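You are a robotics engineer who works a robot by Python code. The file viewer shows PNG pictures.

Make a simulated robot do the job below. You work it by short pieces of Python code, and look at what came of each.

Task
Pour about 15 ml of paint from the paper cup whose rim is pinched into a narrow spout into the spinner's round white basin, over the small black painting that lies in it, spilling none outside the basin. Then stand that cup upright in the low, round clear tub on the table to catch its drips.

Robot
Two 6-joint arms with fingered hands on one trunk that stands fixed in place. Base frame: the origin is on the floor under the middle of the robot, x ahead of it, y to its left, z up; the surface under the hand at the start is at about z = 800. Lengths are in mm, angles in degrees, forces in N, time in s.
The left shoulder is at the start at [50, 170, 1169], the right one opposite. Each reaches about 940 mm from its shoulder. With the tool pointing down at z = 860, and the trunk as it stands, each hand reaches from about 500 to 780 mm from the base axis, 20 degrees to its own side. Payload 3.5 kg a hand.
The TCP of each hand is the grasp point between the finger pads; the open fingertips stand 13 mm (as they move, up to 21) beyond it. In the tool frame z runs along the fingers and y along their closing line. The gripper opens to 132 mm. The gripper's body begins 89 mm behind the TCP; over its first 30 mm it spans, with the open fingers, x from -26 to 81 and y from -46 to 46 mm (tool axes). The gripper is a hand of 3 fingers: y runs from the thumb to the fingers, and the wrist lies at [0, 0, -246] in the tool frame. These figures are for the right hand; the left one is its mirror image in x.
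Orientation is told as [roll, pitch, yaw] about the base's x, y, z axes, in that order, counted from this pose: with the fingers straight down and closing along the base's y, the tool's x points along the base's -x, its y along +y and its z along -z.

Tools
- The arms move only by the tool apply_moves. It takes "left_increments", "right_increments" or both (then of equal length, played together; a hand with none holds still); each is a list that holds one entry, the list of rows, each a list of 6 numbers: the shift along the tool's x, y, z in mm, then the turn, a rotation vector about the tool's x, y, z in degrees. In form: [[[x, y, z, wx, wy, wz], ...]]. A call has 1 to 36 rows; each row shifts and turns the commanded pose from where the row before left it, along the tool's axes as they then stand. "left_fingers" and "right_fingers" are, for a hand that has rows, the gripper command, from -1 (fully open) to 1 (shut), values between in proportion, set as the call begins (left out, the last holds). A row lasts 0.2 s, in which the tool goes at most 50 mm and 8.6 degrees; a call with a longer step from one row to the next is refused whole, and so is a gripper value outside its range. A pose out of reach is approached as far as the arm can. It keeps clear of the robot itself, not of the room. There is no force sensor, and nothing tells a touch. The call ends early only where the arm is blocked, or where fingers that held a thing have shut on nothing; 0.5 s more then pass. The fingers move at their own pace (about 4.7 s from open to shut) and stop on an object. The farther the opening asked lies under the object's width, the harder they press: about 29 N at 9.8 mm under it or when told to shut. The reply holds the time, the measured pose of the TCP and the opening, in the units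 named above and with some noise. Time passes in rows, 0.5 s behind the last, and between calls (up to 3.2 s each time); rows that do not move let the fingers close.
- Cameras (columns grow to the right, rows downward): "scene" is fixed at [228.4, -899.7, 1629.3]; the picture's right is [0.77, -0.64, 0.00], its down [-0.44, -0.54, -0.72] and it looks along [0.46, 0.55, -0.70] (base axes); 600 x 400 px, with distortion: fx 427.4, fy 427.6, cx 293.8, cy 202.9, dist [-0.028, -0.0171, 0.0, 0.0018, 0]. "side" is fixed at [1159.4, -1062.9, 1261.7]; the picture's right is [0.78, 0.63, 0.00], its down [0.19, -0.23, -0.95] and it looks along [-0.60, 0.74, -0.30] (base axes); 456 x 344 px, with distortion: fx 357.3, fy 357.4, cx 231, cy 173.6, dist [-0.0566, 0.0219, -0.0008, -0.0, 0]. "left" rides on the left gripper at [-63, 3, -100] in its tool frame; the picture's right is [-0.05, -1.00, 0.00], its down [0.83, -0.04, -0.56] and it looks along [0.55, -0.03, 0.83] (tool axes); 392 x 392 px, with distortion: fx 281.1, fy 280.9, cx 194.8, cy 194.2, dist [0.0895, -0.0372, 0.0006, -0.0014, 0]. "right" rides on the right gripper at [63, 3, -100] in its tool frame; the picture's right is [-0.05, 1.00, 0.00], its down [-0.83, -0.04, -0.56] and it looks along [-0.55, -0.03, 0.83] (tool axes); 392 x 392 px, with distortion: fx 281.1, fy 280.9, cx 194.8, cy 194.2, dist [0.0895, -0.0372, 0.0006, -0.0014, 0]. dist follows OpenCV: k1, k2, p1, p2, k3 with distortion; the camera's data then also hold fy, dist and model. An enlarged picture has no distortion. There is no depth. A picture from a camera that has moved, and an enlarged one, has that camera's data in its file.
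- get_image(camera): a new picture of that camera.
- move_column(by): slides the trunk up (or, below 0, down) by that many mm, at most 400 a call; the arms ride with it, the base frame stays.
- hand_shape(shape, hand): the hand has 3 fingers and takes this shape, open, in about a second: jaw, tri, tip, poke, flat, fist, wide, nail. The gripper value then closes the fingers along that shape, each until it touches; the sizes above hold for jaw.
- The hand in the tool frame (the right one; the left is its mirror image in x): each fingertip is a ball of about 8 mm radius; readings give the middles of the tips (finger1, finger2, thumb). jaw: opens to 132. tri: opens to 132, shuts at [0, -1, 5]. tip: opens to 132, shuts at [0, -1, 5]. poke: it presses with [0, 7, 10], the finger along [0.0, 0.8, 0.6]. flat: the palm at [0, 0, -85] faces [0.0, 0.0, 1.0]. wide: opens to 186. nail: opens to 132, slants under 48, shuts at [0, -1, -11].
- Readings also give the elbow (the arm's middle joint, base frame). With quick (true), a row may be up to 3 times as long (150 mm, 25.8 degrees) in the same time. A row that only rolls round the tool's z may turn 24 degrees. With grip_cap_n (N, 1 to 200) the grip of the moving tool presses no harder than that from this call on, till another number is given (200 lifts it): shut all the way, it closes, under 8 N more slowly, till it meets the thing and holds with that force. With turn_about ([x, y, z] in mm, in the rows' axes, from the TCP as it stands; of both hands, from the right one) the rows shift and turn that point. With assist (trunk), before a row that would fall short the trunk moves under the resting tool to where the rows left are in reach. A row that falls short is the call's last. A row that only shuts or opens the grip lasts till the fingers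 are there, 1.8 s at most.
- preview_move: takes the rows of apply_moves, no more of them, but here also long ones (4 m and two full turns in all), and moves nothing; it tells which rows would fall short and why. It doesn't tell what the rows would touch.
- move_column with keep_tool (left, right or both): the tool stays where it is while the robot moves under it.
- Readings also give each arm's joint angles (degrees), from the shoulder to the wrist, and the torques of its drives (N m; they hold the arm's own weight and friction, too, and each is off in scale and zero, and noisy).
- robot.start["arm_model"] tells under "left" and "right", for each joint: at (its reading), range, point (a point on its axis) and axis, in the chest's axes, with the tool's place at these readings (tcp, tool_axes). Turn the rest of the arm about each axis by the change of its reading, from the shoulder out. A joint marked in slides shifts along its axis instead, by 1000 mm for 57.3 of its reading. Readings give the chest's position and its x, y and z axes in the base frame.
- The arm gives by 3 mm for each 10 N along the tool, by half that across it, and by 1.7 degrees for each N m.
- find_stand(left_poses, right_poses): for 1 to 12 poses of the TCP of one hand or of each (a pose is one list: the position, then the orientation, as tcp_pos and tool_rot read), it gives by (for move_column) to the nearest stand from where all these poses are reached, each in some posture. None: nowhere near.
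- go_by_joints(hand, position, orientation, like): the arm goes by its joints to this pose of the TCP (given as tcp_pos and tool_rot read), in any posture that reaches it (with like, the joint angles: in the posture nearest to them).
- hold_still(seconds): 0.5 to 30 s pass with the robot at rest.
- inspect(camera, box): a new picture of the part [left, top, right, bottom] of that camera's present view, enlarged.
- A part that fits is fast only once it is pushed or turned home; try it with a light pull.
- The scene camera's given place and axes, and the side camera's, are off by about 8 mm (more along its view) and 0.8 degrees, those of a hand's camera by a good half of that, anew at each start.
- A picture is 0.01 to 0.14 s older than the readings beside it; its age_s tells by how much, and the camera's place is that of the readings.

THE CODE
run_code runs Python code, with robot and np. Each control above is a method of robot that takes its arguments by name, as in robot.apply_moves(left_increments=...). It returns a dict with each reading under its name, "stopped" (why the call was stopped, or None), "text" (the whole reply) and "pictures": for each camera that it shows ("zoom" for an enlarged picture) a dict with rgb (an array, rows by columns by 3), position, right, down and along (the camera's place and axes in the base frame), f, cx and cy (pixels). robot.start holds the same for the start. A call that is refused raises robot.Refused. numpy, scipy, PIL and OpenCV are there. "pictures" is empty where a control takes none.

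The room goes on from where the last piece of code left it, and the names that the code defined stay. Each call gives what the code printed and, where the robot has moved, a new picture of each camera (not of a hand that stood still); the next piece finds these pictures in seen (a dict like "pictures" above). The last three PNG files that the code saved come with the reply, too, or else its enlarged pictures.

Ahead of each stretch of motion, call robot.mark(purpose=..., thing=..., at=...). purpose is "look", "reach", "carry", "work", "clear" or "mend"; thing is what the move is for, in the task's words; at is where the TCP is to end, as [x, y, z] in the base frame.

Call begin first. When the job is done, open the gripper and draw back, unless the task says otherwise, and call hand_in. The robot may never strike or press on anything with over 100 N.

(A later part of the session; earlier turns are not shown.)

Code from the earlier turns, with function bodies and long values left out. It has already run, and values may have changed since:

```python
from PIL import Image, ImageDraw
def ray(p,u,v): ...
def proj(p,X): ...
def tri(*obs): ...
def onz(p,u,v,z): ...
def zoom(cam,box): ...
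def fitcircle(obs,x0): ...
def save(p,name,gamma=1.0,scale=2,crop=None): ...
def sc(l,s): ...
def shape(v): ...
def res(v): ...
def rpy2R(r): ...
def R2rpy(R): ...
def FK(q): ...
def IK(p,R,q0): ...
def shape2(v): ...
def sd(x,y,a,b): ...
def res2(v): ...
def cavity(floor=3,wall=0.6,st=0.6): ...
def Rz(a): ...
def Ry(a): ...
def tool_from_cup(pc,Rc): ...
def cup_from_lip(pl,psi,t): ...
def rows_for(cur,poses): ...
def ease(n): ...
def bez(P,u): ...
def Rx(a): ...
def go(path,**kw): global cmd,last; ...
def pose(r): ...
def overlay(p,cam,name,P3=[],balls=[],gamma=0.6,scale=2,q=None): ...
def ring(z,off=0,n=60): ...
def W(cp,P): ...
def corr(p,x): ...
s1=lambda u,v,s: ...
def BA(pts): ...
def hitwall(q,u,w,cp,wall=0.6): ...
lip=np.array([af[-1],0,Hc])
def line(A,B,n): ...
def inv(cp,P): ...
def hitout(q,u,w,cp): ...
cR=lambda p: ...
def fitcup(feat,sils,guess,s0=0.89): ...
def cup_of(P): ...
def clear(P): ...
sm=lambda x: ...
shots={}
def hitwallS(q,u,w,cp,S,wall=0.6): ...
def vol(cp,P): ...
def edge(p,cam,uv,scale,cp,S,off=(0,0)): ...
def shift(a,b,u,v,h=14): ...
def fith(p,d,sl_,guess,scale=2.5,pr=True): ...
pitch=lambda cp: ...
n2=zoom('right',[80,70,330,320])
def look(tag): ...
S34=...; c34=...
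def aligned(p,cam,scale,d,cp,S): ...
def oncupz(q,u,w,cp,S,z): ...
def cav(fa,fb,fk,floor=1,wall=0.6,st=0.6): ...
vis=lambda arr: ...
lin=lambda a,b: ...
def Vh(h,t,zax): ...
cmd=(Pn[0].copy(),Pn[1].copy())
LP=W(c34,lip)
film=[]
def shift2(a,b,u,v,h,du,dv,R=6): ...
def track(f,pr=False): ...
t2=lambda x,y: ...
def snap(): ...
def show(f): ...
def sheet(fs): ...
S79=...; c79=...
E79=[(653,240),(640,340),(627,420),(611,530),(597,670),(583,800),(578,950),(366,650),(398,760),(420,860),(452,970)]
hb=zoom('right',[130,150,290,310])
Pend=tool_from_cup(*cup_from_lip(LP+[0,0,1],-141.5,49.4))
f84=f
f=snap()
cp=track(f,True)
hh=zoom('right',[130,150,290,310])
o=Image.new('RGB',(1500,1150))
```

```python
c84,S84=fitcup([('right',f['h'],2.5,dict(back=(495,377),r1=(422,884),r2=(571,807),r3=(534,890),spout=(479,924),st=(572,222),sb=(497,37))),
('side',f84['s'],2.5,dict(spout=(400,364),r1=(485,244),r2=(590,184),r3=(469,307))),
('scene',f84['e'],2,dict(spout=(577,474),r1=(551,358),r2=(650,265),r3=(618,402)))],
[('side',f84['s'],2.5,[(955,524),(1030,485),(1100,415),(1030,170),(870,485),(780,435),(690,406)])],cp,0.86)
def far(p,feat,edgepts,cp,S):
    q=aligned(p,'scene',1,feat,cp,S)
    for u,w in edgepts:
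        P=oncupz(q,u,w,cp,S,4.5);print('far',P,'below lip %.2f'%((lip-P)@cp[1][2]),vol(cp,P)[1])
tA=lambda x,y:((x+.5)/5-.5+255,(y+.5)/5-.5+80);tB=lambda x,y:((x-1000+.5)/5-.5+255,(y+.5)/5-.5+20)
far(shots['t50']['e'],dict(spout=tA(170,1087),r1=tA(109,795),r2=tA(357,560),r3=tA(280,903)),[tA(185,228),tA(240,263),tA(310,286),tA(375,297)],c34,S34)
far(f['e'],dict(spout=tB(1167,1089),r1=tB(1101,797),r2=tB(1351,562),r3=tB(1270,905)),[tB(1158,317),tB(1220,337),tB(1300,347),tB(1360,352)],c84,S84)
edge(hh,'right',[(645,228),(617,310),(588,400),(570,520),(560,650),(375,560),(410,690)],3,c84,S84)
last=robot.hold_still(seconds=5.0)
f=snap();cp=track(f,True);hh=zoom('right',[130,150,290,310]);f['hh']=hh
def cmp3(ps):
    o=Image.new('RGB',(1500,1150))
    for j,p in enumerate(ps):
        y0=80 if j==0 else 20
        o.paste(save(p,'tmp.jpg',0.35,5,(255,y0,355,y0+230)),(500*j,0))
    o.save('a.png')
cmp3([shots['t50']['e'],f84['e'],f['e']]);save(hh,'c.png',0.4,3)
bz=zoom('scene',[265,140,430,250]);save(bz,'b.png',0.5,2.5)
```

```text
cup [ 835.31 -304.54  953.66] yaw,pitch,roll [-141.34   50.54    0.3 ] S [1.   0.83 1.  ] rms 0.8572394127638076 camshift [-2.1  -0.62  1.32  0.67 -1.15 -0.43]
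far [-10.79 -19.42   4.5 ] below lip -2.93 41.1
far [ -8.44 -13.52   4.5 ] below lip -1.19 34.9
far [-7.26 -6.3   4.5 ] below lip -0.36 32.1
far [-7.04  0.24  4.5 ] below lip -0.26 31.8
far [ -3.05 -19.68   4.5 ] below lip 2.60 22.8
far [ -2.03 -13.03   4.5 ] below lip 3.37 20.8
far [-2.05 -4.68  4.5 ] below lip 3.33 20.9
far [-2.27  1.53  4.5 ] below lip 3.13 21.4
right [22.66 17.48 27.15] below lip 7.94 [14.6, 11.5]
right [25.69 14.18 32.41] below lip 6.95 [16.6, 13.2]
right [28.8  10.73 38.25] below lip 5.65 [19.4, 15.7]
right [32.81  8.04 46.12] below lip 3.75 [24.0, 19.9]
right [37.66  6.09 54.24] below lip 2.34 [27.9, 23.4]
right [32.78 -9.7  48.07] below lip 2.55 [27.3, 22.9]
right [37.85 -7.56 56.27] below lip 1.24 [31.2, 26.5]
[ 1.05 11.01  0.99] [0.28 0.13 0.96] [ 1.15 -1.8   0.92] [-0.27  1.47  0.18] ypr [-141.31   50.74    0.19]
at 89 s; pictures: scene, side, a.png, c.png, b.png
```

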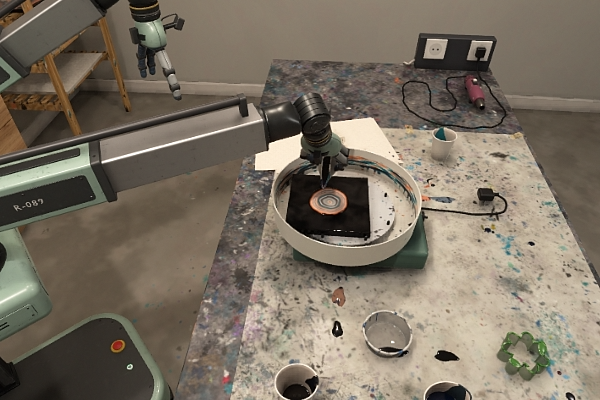

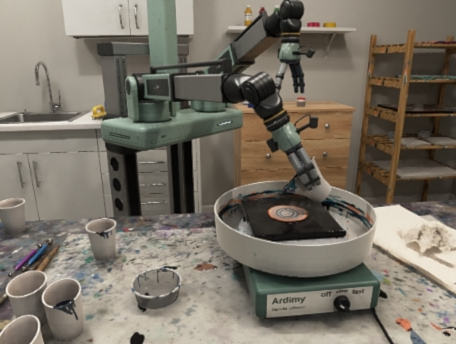

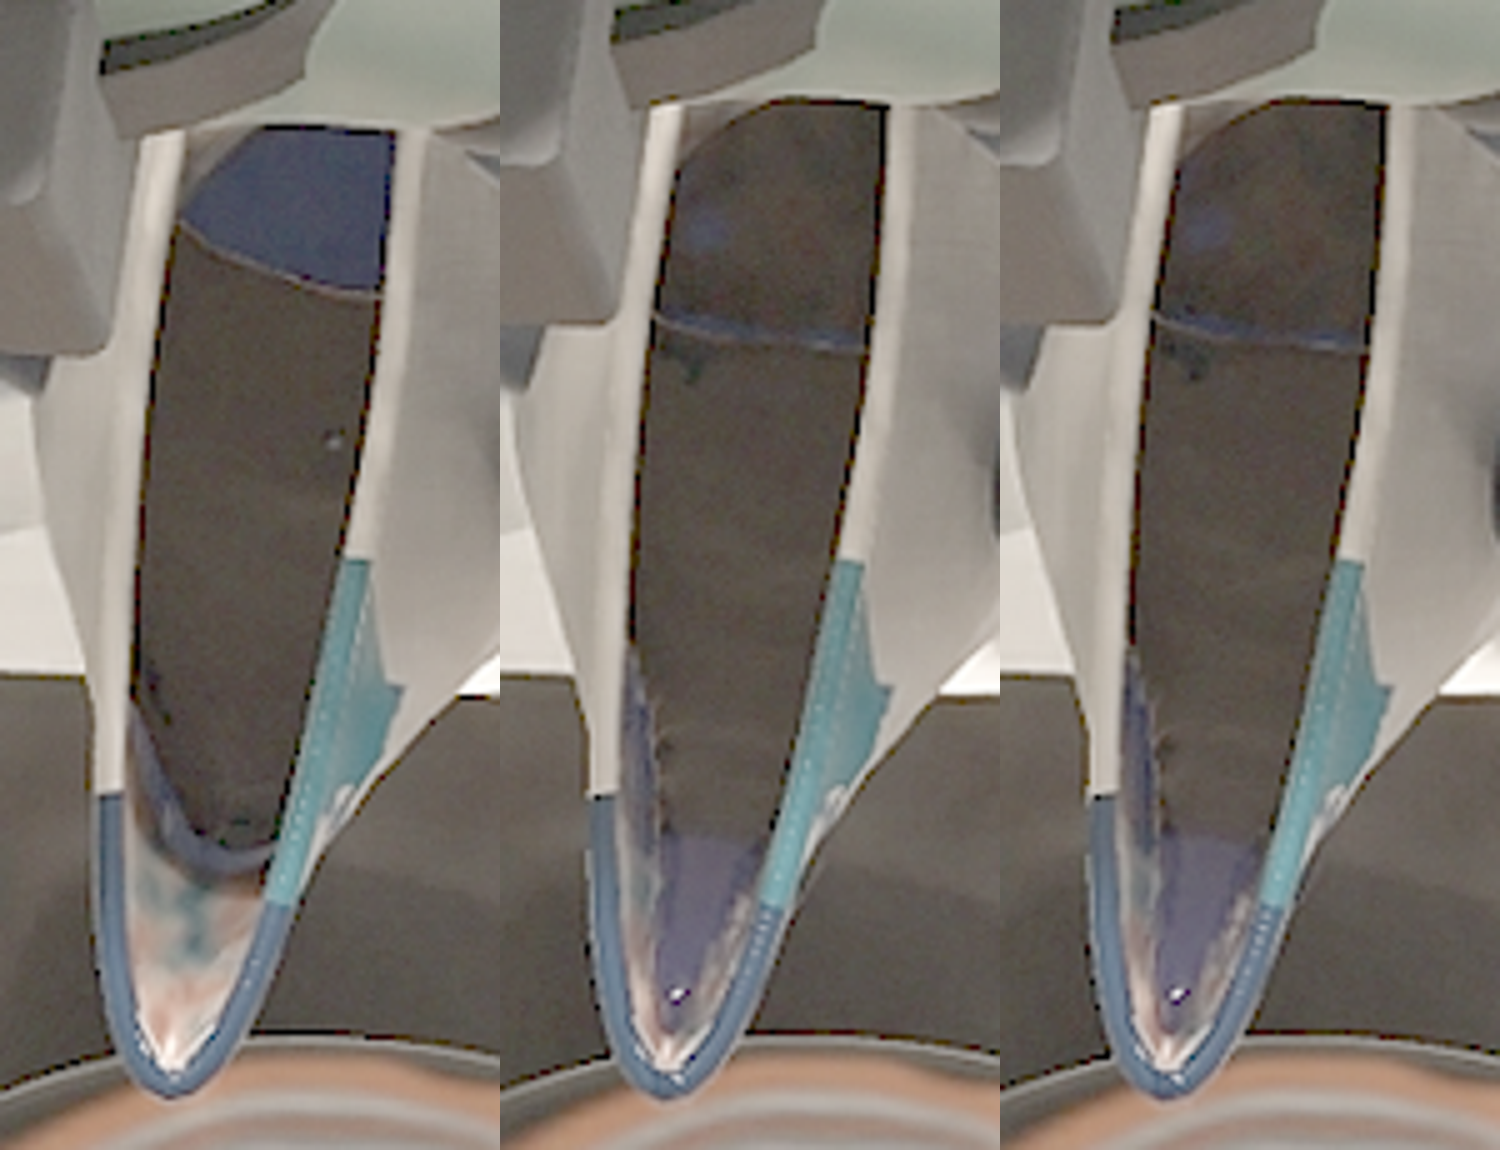

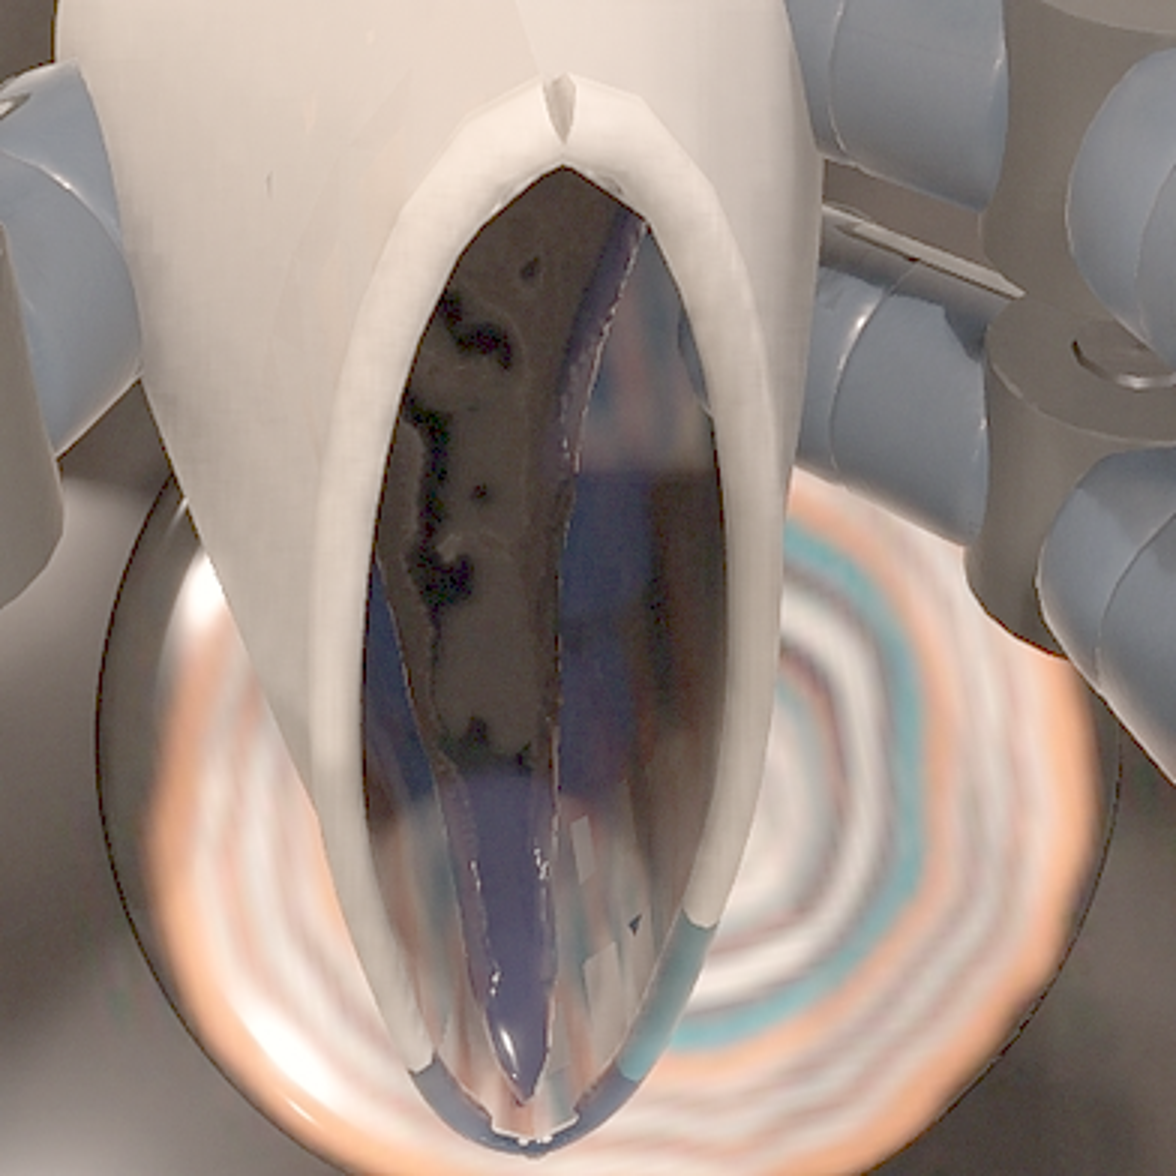

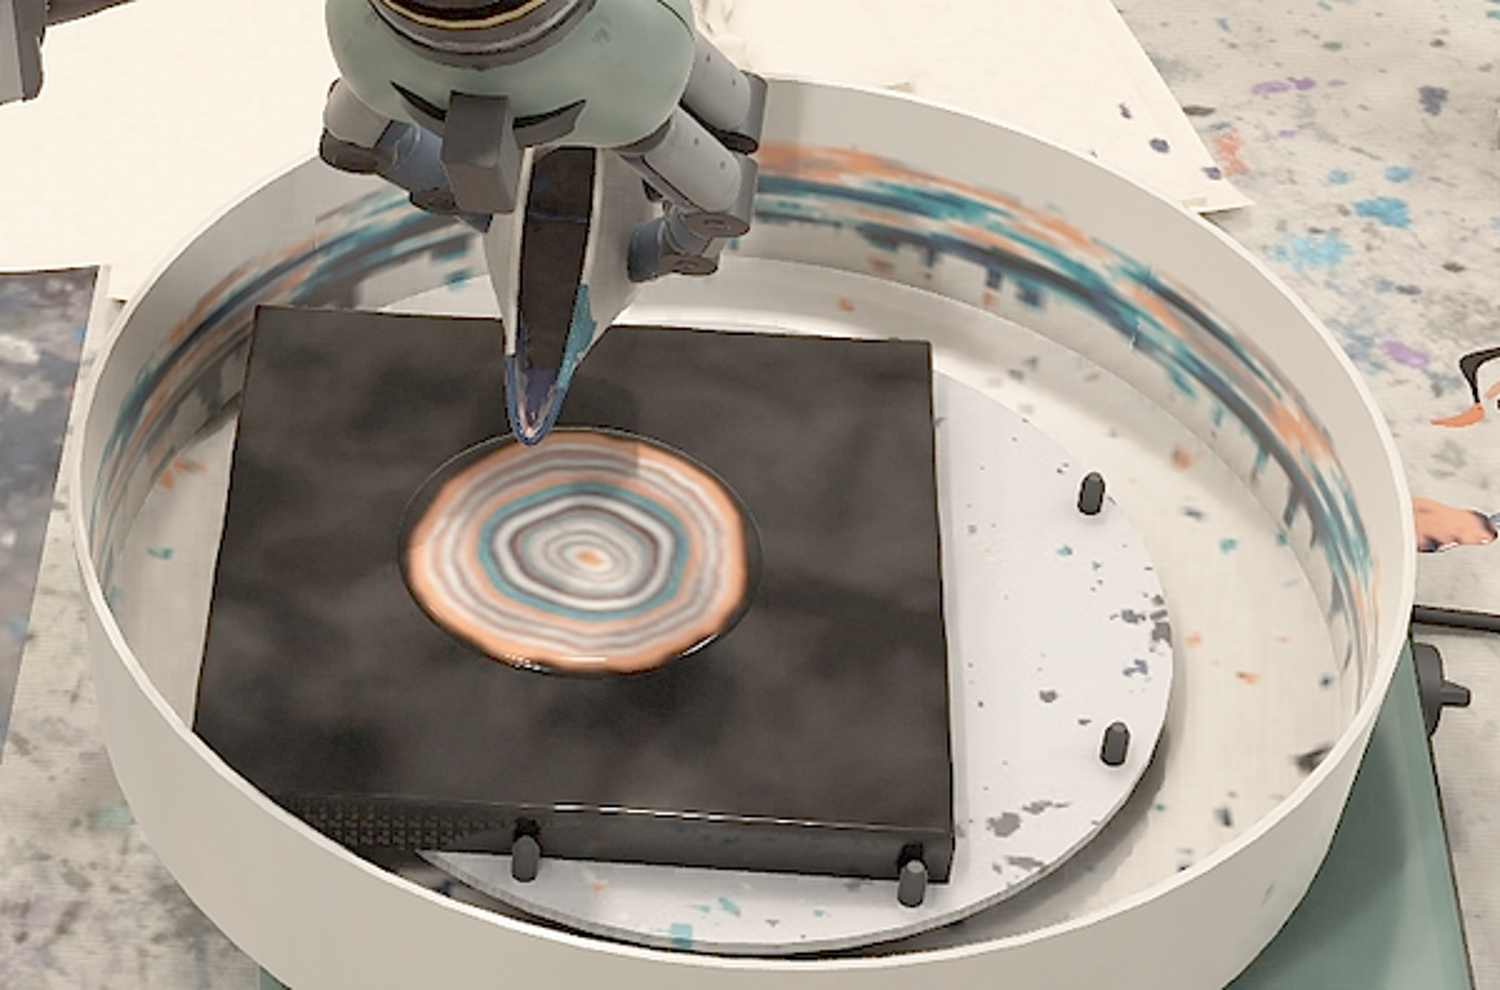

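```python
f89=f
Pn=f['P'];pg=inv(c84,Pn[0]);Rg=c84[1].T@Pn[1];cmd=(Pn[0].copy(),Pn[1].copy())
chb=cup_of(film[-4]['P']);print('hb tilt',pitch(chb));edge(hb,'right',E79,3,chb,S84)
Pend=tool_from_cup(*cup_from_lip([772,-369,950],-141.5,63.9))
robot.mark(purpose='work',thing='pour the last of the 15 ml from the pinched paper cup over the painting',at=[float(x) for x in Pend[0]])
def snap():
    f=dict(t=last['t'],P=pose(last),hh=zoom('right',[130,150,290,310]),e=zoom('scene',[275,150,375,215]),s=zoom('side',[255,168,331,225]));film.append(f);return f
def sheet(fs):
    for k,name,crop,s_,g in(('hh','b.png',(100,0,270,392),3,0.4),('e','a.png',(190,120,450,396),1.5,0.45),('s','c.png',(70,130,330,340),1.5,0.6)):
        ims=[save(f[k],'tmp.jpg',g,s_,crop) for f in fs];o=Image.new('RGB',(sum(i.width for i in ims),ims[0].height))
        for j,i in enumerate(ims):o.paste(i,(j*i.width,0))
        o.save(name)
r=go(line(cmd,Pend,7));snap()
for i in range(2):
    last=robot.hold_still(seconds=0.7);snap()
for f in film[-3:]: print(f['t'],shift(hb,f['hh'],563/3,130/3),pitch(cup_of(f['P'])))
sheet(film[-3:])
```

```text
hb tilt 62.546211756680044
right [20.8  19.76 28.07] below lip -8.20 [17.2, 15.0]
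right [23.68 17.5  35.16] below lip -8.89 [19.2, 16.8]
right [26.22 15.55 40.5 ] below lip -9.08 [19.8, 17.3]
right [30.08 13.15 47.48] below lip -8.86 [19.1, 16.7]
right [35.18 10.73 56.13] below lip -8.30 [17.5, 15.2]
right [40.16  8.46 63.92] below lip -7.46 [15.2, 13.0]
right [45.14  6.77 73.15] below lip -7.28 [14.7, 12.6]
right [34.98 -9.48 52.88] below lip -6.83 [13.5, 11.5]
right [39.51 -7.47 59.72] below lip -5.98 [11.4, 9.6]
right [43.26 -6.28 66.01] below lip -5.55 [10.4, 8.6]
right [48.37 -4.28 72.57] below lip -4.06 [7.4, 5.9]
stopped None t 90.7
cmd [ 818.99 -329.51  993.44] [   5.52   44.06 -140.6 ]
right_tcp_pos [818.6, -330.2, 993.7]
right_tool_rot [5.8, 44.1, -140.6]
right_finger_gap 27.1
right_shape jaw
right_fingertips [[11.8, 20.5, 4.6], [-11.6, 22.4, 5.0], [0.0, -21.9, 4.7]]
right_joint angles [21.9, 90.1, 0.0, 14.3, 38.1, -65.3, 22.4]
right_joint torques [-0.57, 17.87, 0.49, 0.92, 0.77, 0.43, -0.05]
right_elbow [576.3, -381.4, 1170.5]
right joints allow a turn about the tool's z of [150.0, -190.0]
chest position [0.8, -0.7, 1168.3]
90.7 [  0.04 -10.78   0.98] 63.94401090787419
92.1 [-0.19 -0.57  0.98] 64.04400363246077
92.8 [-0.18 -0.57  0.98] 64.04400363246077
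at 93 s; pictures: scene, right, side, b.png, a.png, c.png
```

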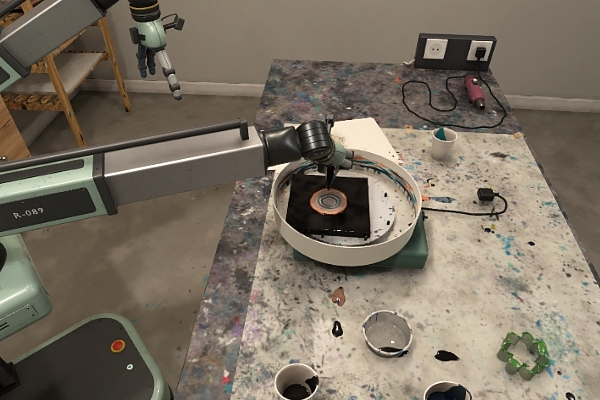

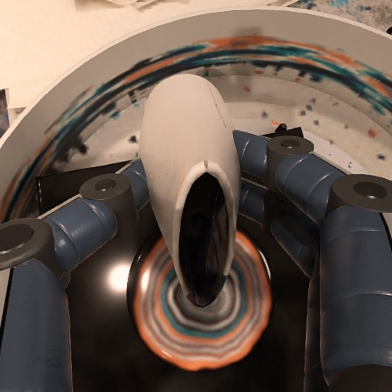

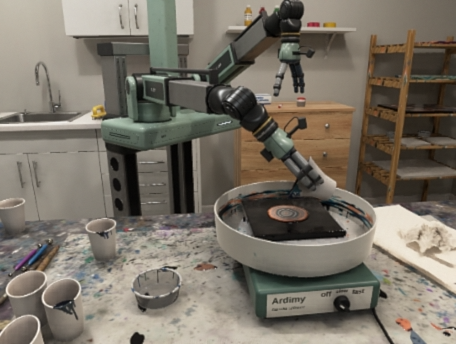

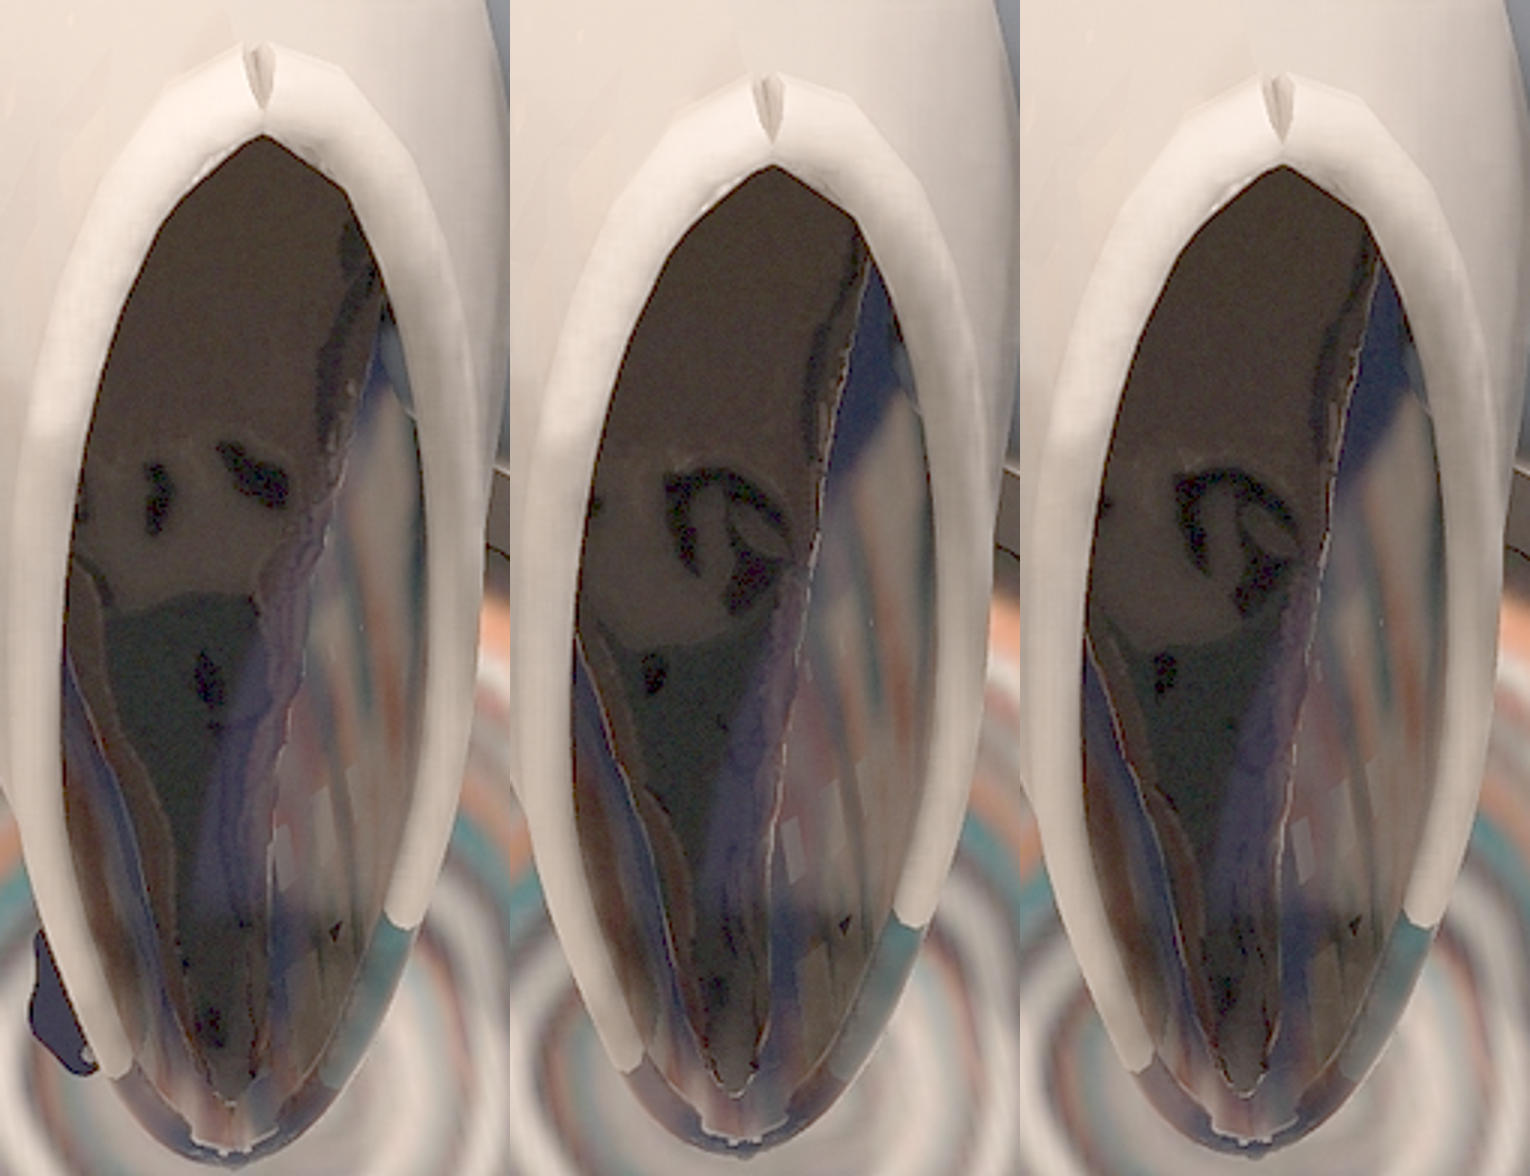

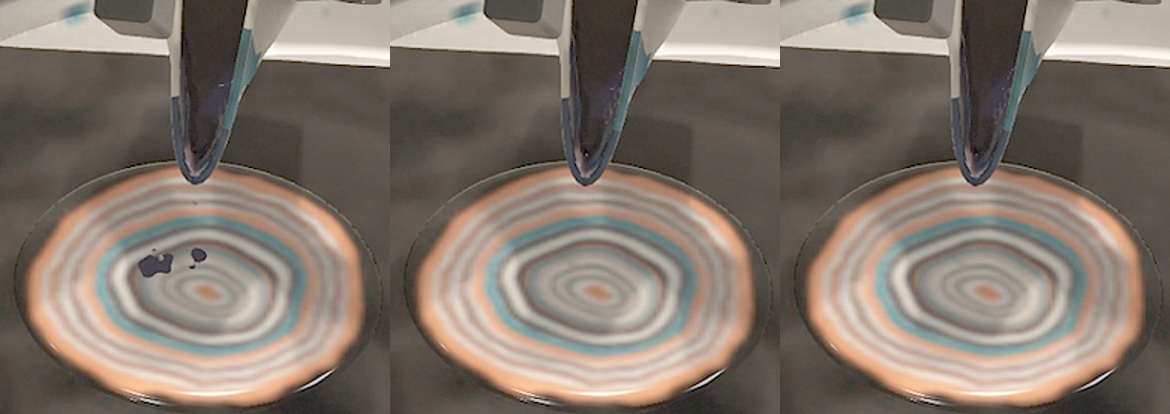

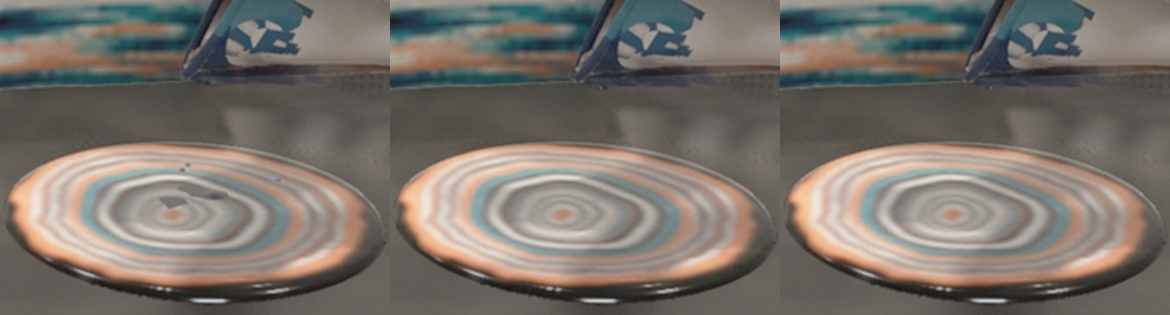

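```python
for i,f in enumerate(film): print(i,f['t'],[k for k in f if k in('h','hh')], shift(n2,f['h'],493/2.5,355/2.5) if 'h' in f else '')
fnow=dict(P=pose(last),h=zoom('right',[80,70,330,320]))
ims=[save(f['h'],'tmp.jpg',0.35,4,(148,140,244,385)) for f in (film[9],film[12],film[13],film[14],fnow)]
o=Image.new('RGB',(sum(i.width for i in ims),ims[0].height))
for j,i in enumerate(ims):o.paste(i,(j*i.width,0))
o.save('a.png')
s=zoom('side',[268,170,344,215]);save(s,'c.png',0.5,3.5)
```

```text
0 44.6 ['h'] [ 0.15 -0.84  0.98]
1 45.6 ['h'] [-4.36 18.01  0.98]
2 47.2 ['h'] [-0.19 10.36  0.98]
3 47.2 ['h'] [2.23 3.03 0.98]
4 47.2 ['h'] [2.24 3.02 0.98]
5 57.3 ['h'] [2.26 3.03 0.98]
6 59.0 ['h'] [2.22 3.83 0.98]
7 60.6 ['h'] [1.2  5.09 0.98]
8 60.6 ['h'] [1.06 5.28 0.98]
9 60.6 ['h'] [1.08 5.36 0.98]
10 70.3 ['h'] [1.01 5.24 0.99]
11 72.2 ['h'] [0.9  5.67 0.98]
12 74.0 ['h'] [0.92 5.69 0.98]
13 74.0 ['h', 'hh'] [0.91 5.67 0.98]
14 74.0 ['h', 'hh'] [ 1.06 11.13  0.99]
15 84.1 ['h', 'hh'] [ 1.05 11.01  0.99]
16 84.1 ['h', 'hh'] [ 1.05 11.    0.99]
17 89.1 ['h', 'hh'] [ 1.05 11.01  0.99]
18 90.7 ['hh'] 
19 92.1 ['hh'] 
20 92.8 ['hh']
at 93 s; pictures: a.png, c.png
```

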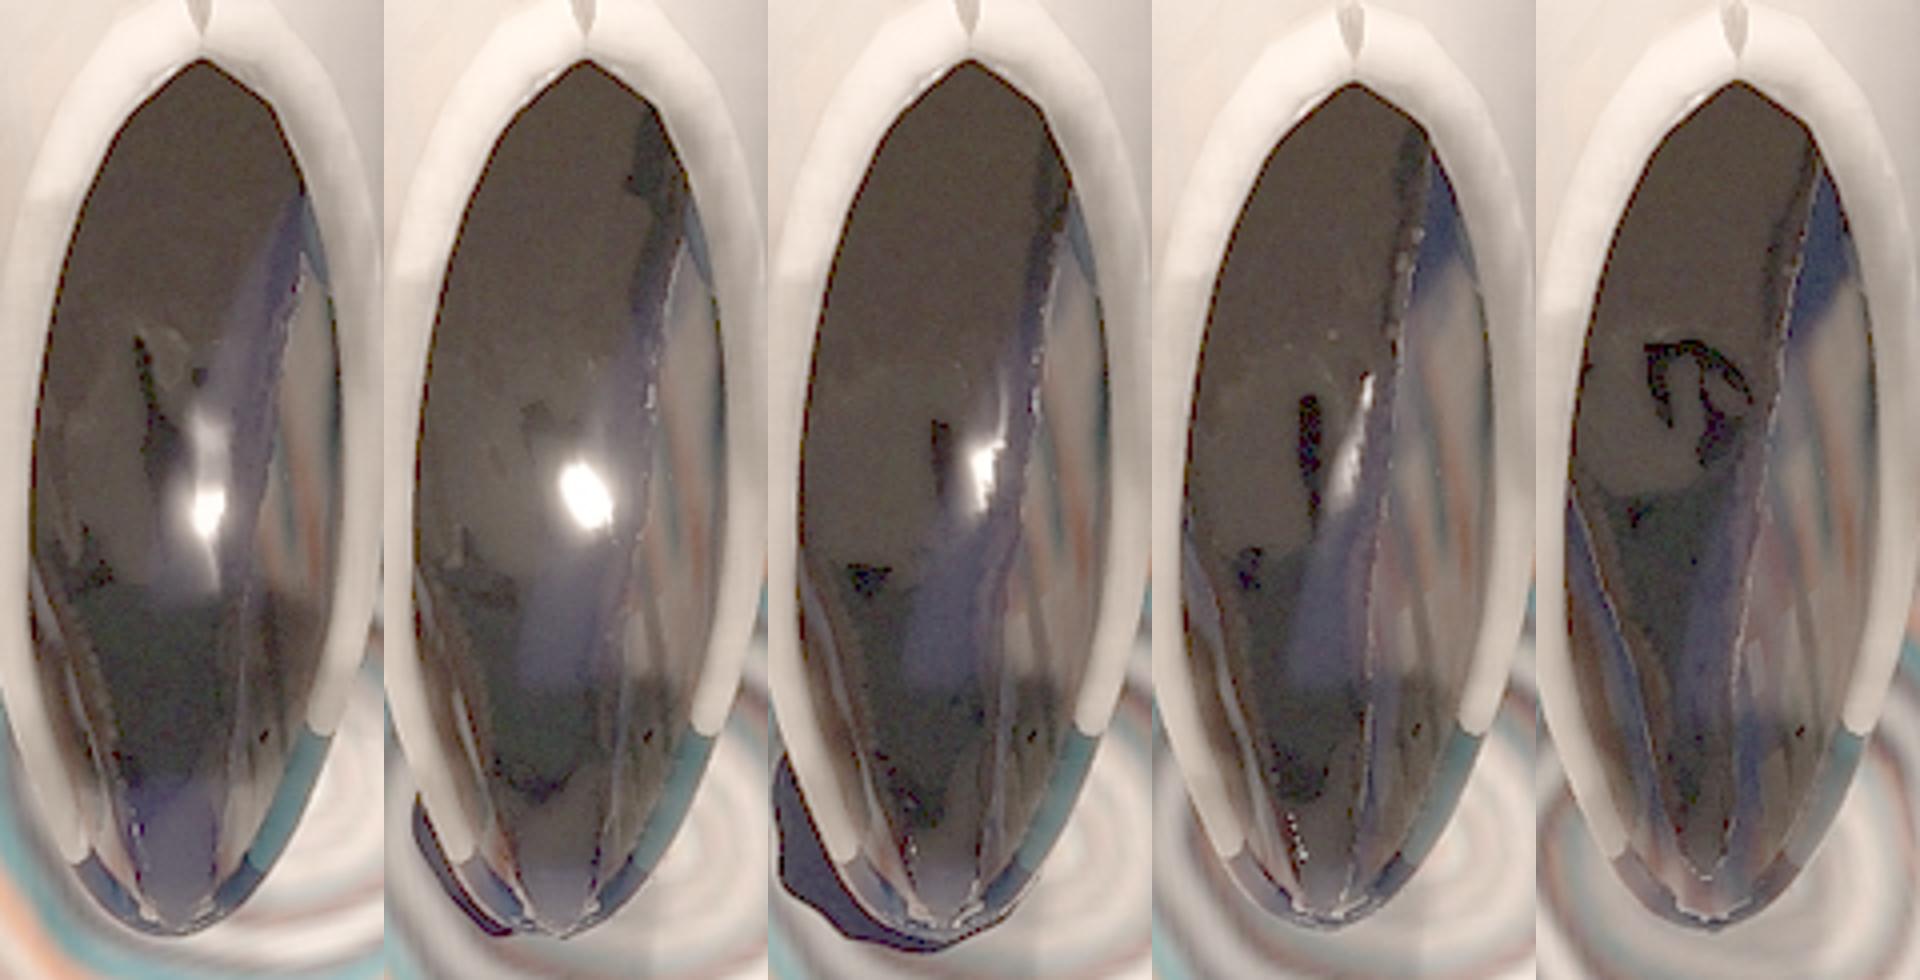

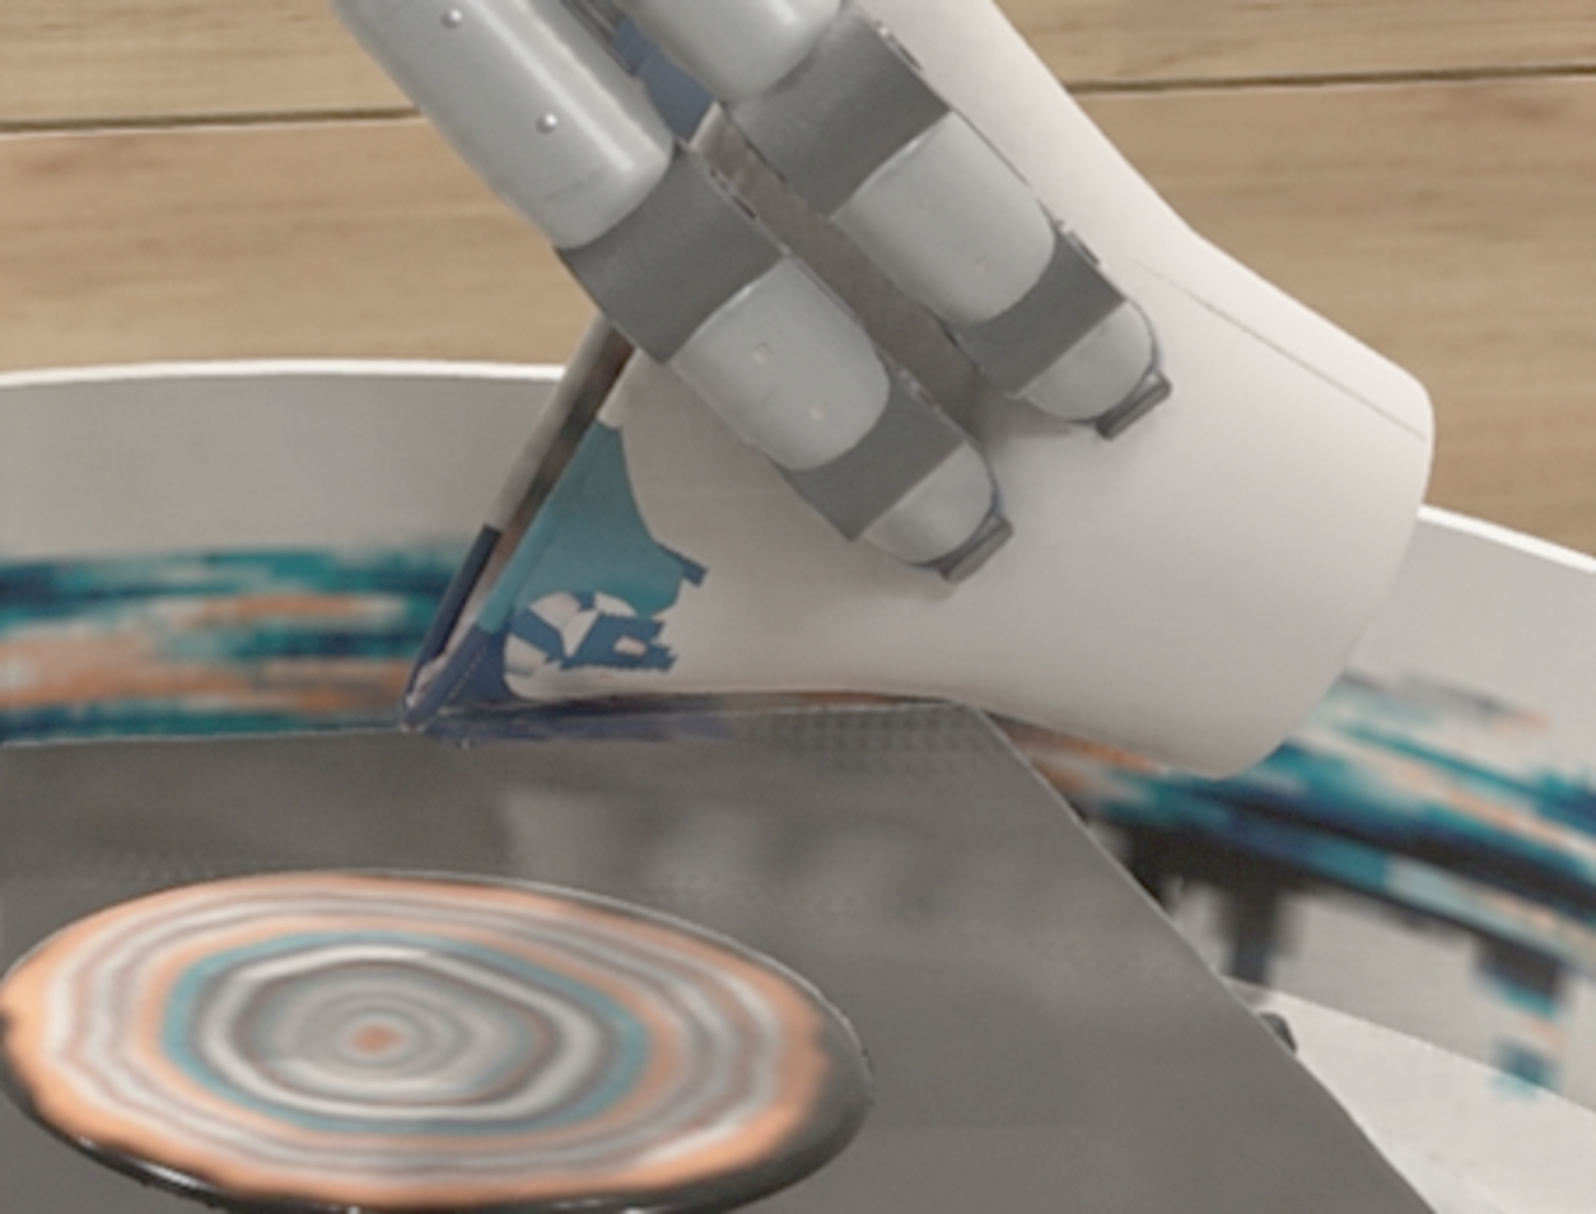

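```python
Pend=tool_from_cup(*cup_from_lip([772,-369,947],-141.5,66.2))
robot.mark(purpose='work',thing='pour the last of the 15 ml from the pinched paper cup over the painting',at=[float(x) for x in Pend[0]])
r=go(line(cmd,Pend,8));snap()
for i in range(2):
    last=robot.hold_still(seconds=0.7);snap()
for f in film[-3:]: print(f['t'],shift(hb,f['hh'],563/3,130/3),pitch(cup_of(f['P'])),f['hh']['age_s'],f['e']['age_s'],f['s']['age_s'])
sheet(film[-3:])
print([ (f['t'],f['e']['age_s'],f['s']['age_s']) for f in film])
```

```text
stopped None t 94.9
cmd [ 817.59 -330.62  992.87] [   5.58   46.36 -140.56]
right_tcp_pos [817.6, -331.6, 993.4]
right_tool_rot [5.4, 46.5, -140.6]
right_finger_gap 27.1
right_shape jaw
right_fingertips [[11.8, 20.5, 4.6], [-11.6, 22.4, 5.0], [0.0, -21.9, 4.7]]
right_joint angles [22.5, 89.4, 0.0, 14.0, 41.1, -64.4, 20.6]
right_joint torques [-0.46, 18.05, 0.48, 1.03, 0.86, 0.28, -0.04]
right_elbow [571.3, -387.5, 1164.4]
right joints allow a turn about the tool's z of [150.0, -190.0]
chest position [0.8, -0.7, 1168.3]
94.9 [-0.04 -9.06  0.98] 66.33937838518388 0.041 0.097 0.111
96.3 [ 0.03 -7.97  0.98] 66.33937838518388 0.052 0.064 0.125
97.7 [ 0.02 -7.93  0.98] 66.33937838518388 0.039 0.125 0.119
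[(44.6, 0.122, 0.09), (45.6, 0.103, 0.117), (47.2, 0.119, 0.076), (47.2, 0.094, 0.108), (47.2, 0.068, 0.072), (57.3, 0.097, 0.091), (59.0, 0.1, 0.114), (60.6, 0.066, 0.09), (60.6, 0.078, 0.082), (60.6, 0.084, 0.108), (70.3, 0.082, 0.082), (72.2, 0.091, 0.091), (74.0, 0.076, 0.08), (74.0, 0.108, 0.112), (74.0, 0.074, 0.109), (84.1, 0.123, 0.091), (84.1, 0.123, 0.091), (89.1, 0.101, 0.069), (90.7, 0.079, 0.093), (92.1, 0.078, 0.113), (92.8, 0.108, 0.076), (94.9, 0.097, 0.111), (96.3, 0.064, 0.125), (97.7, 0.125, 0.119)]
at 98 s; pictures: scene, side, b.png, a.png, c.png
```

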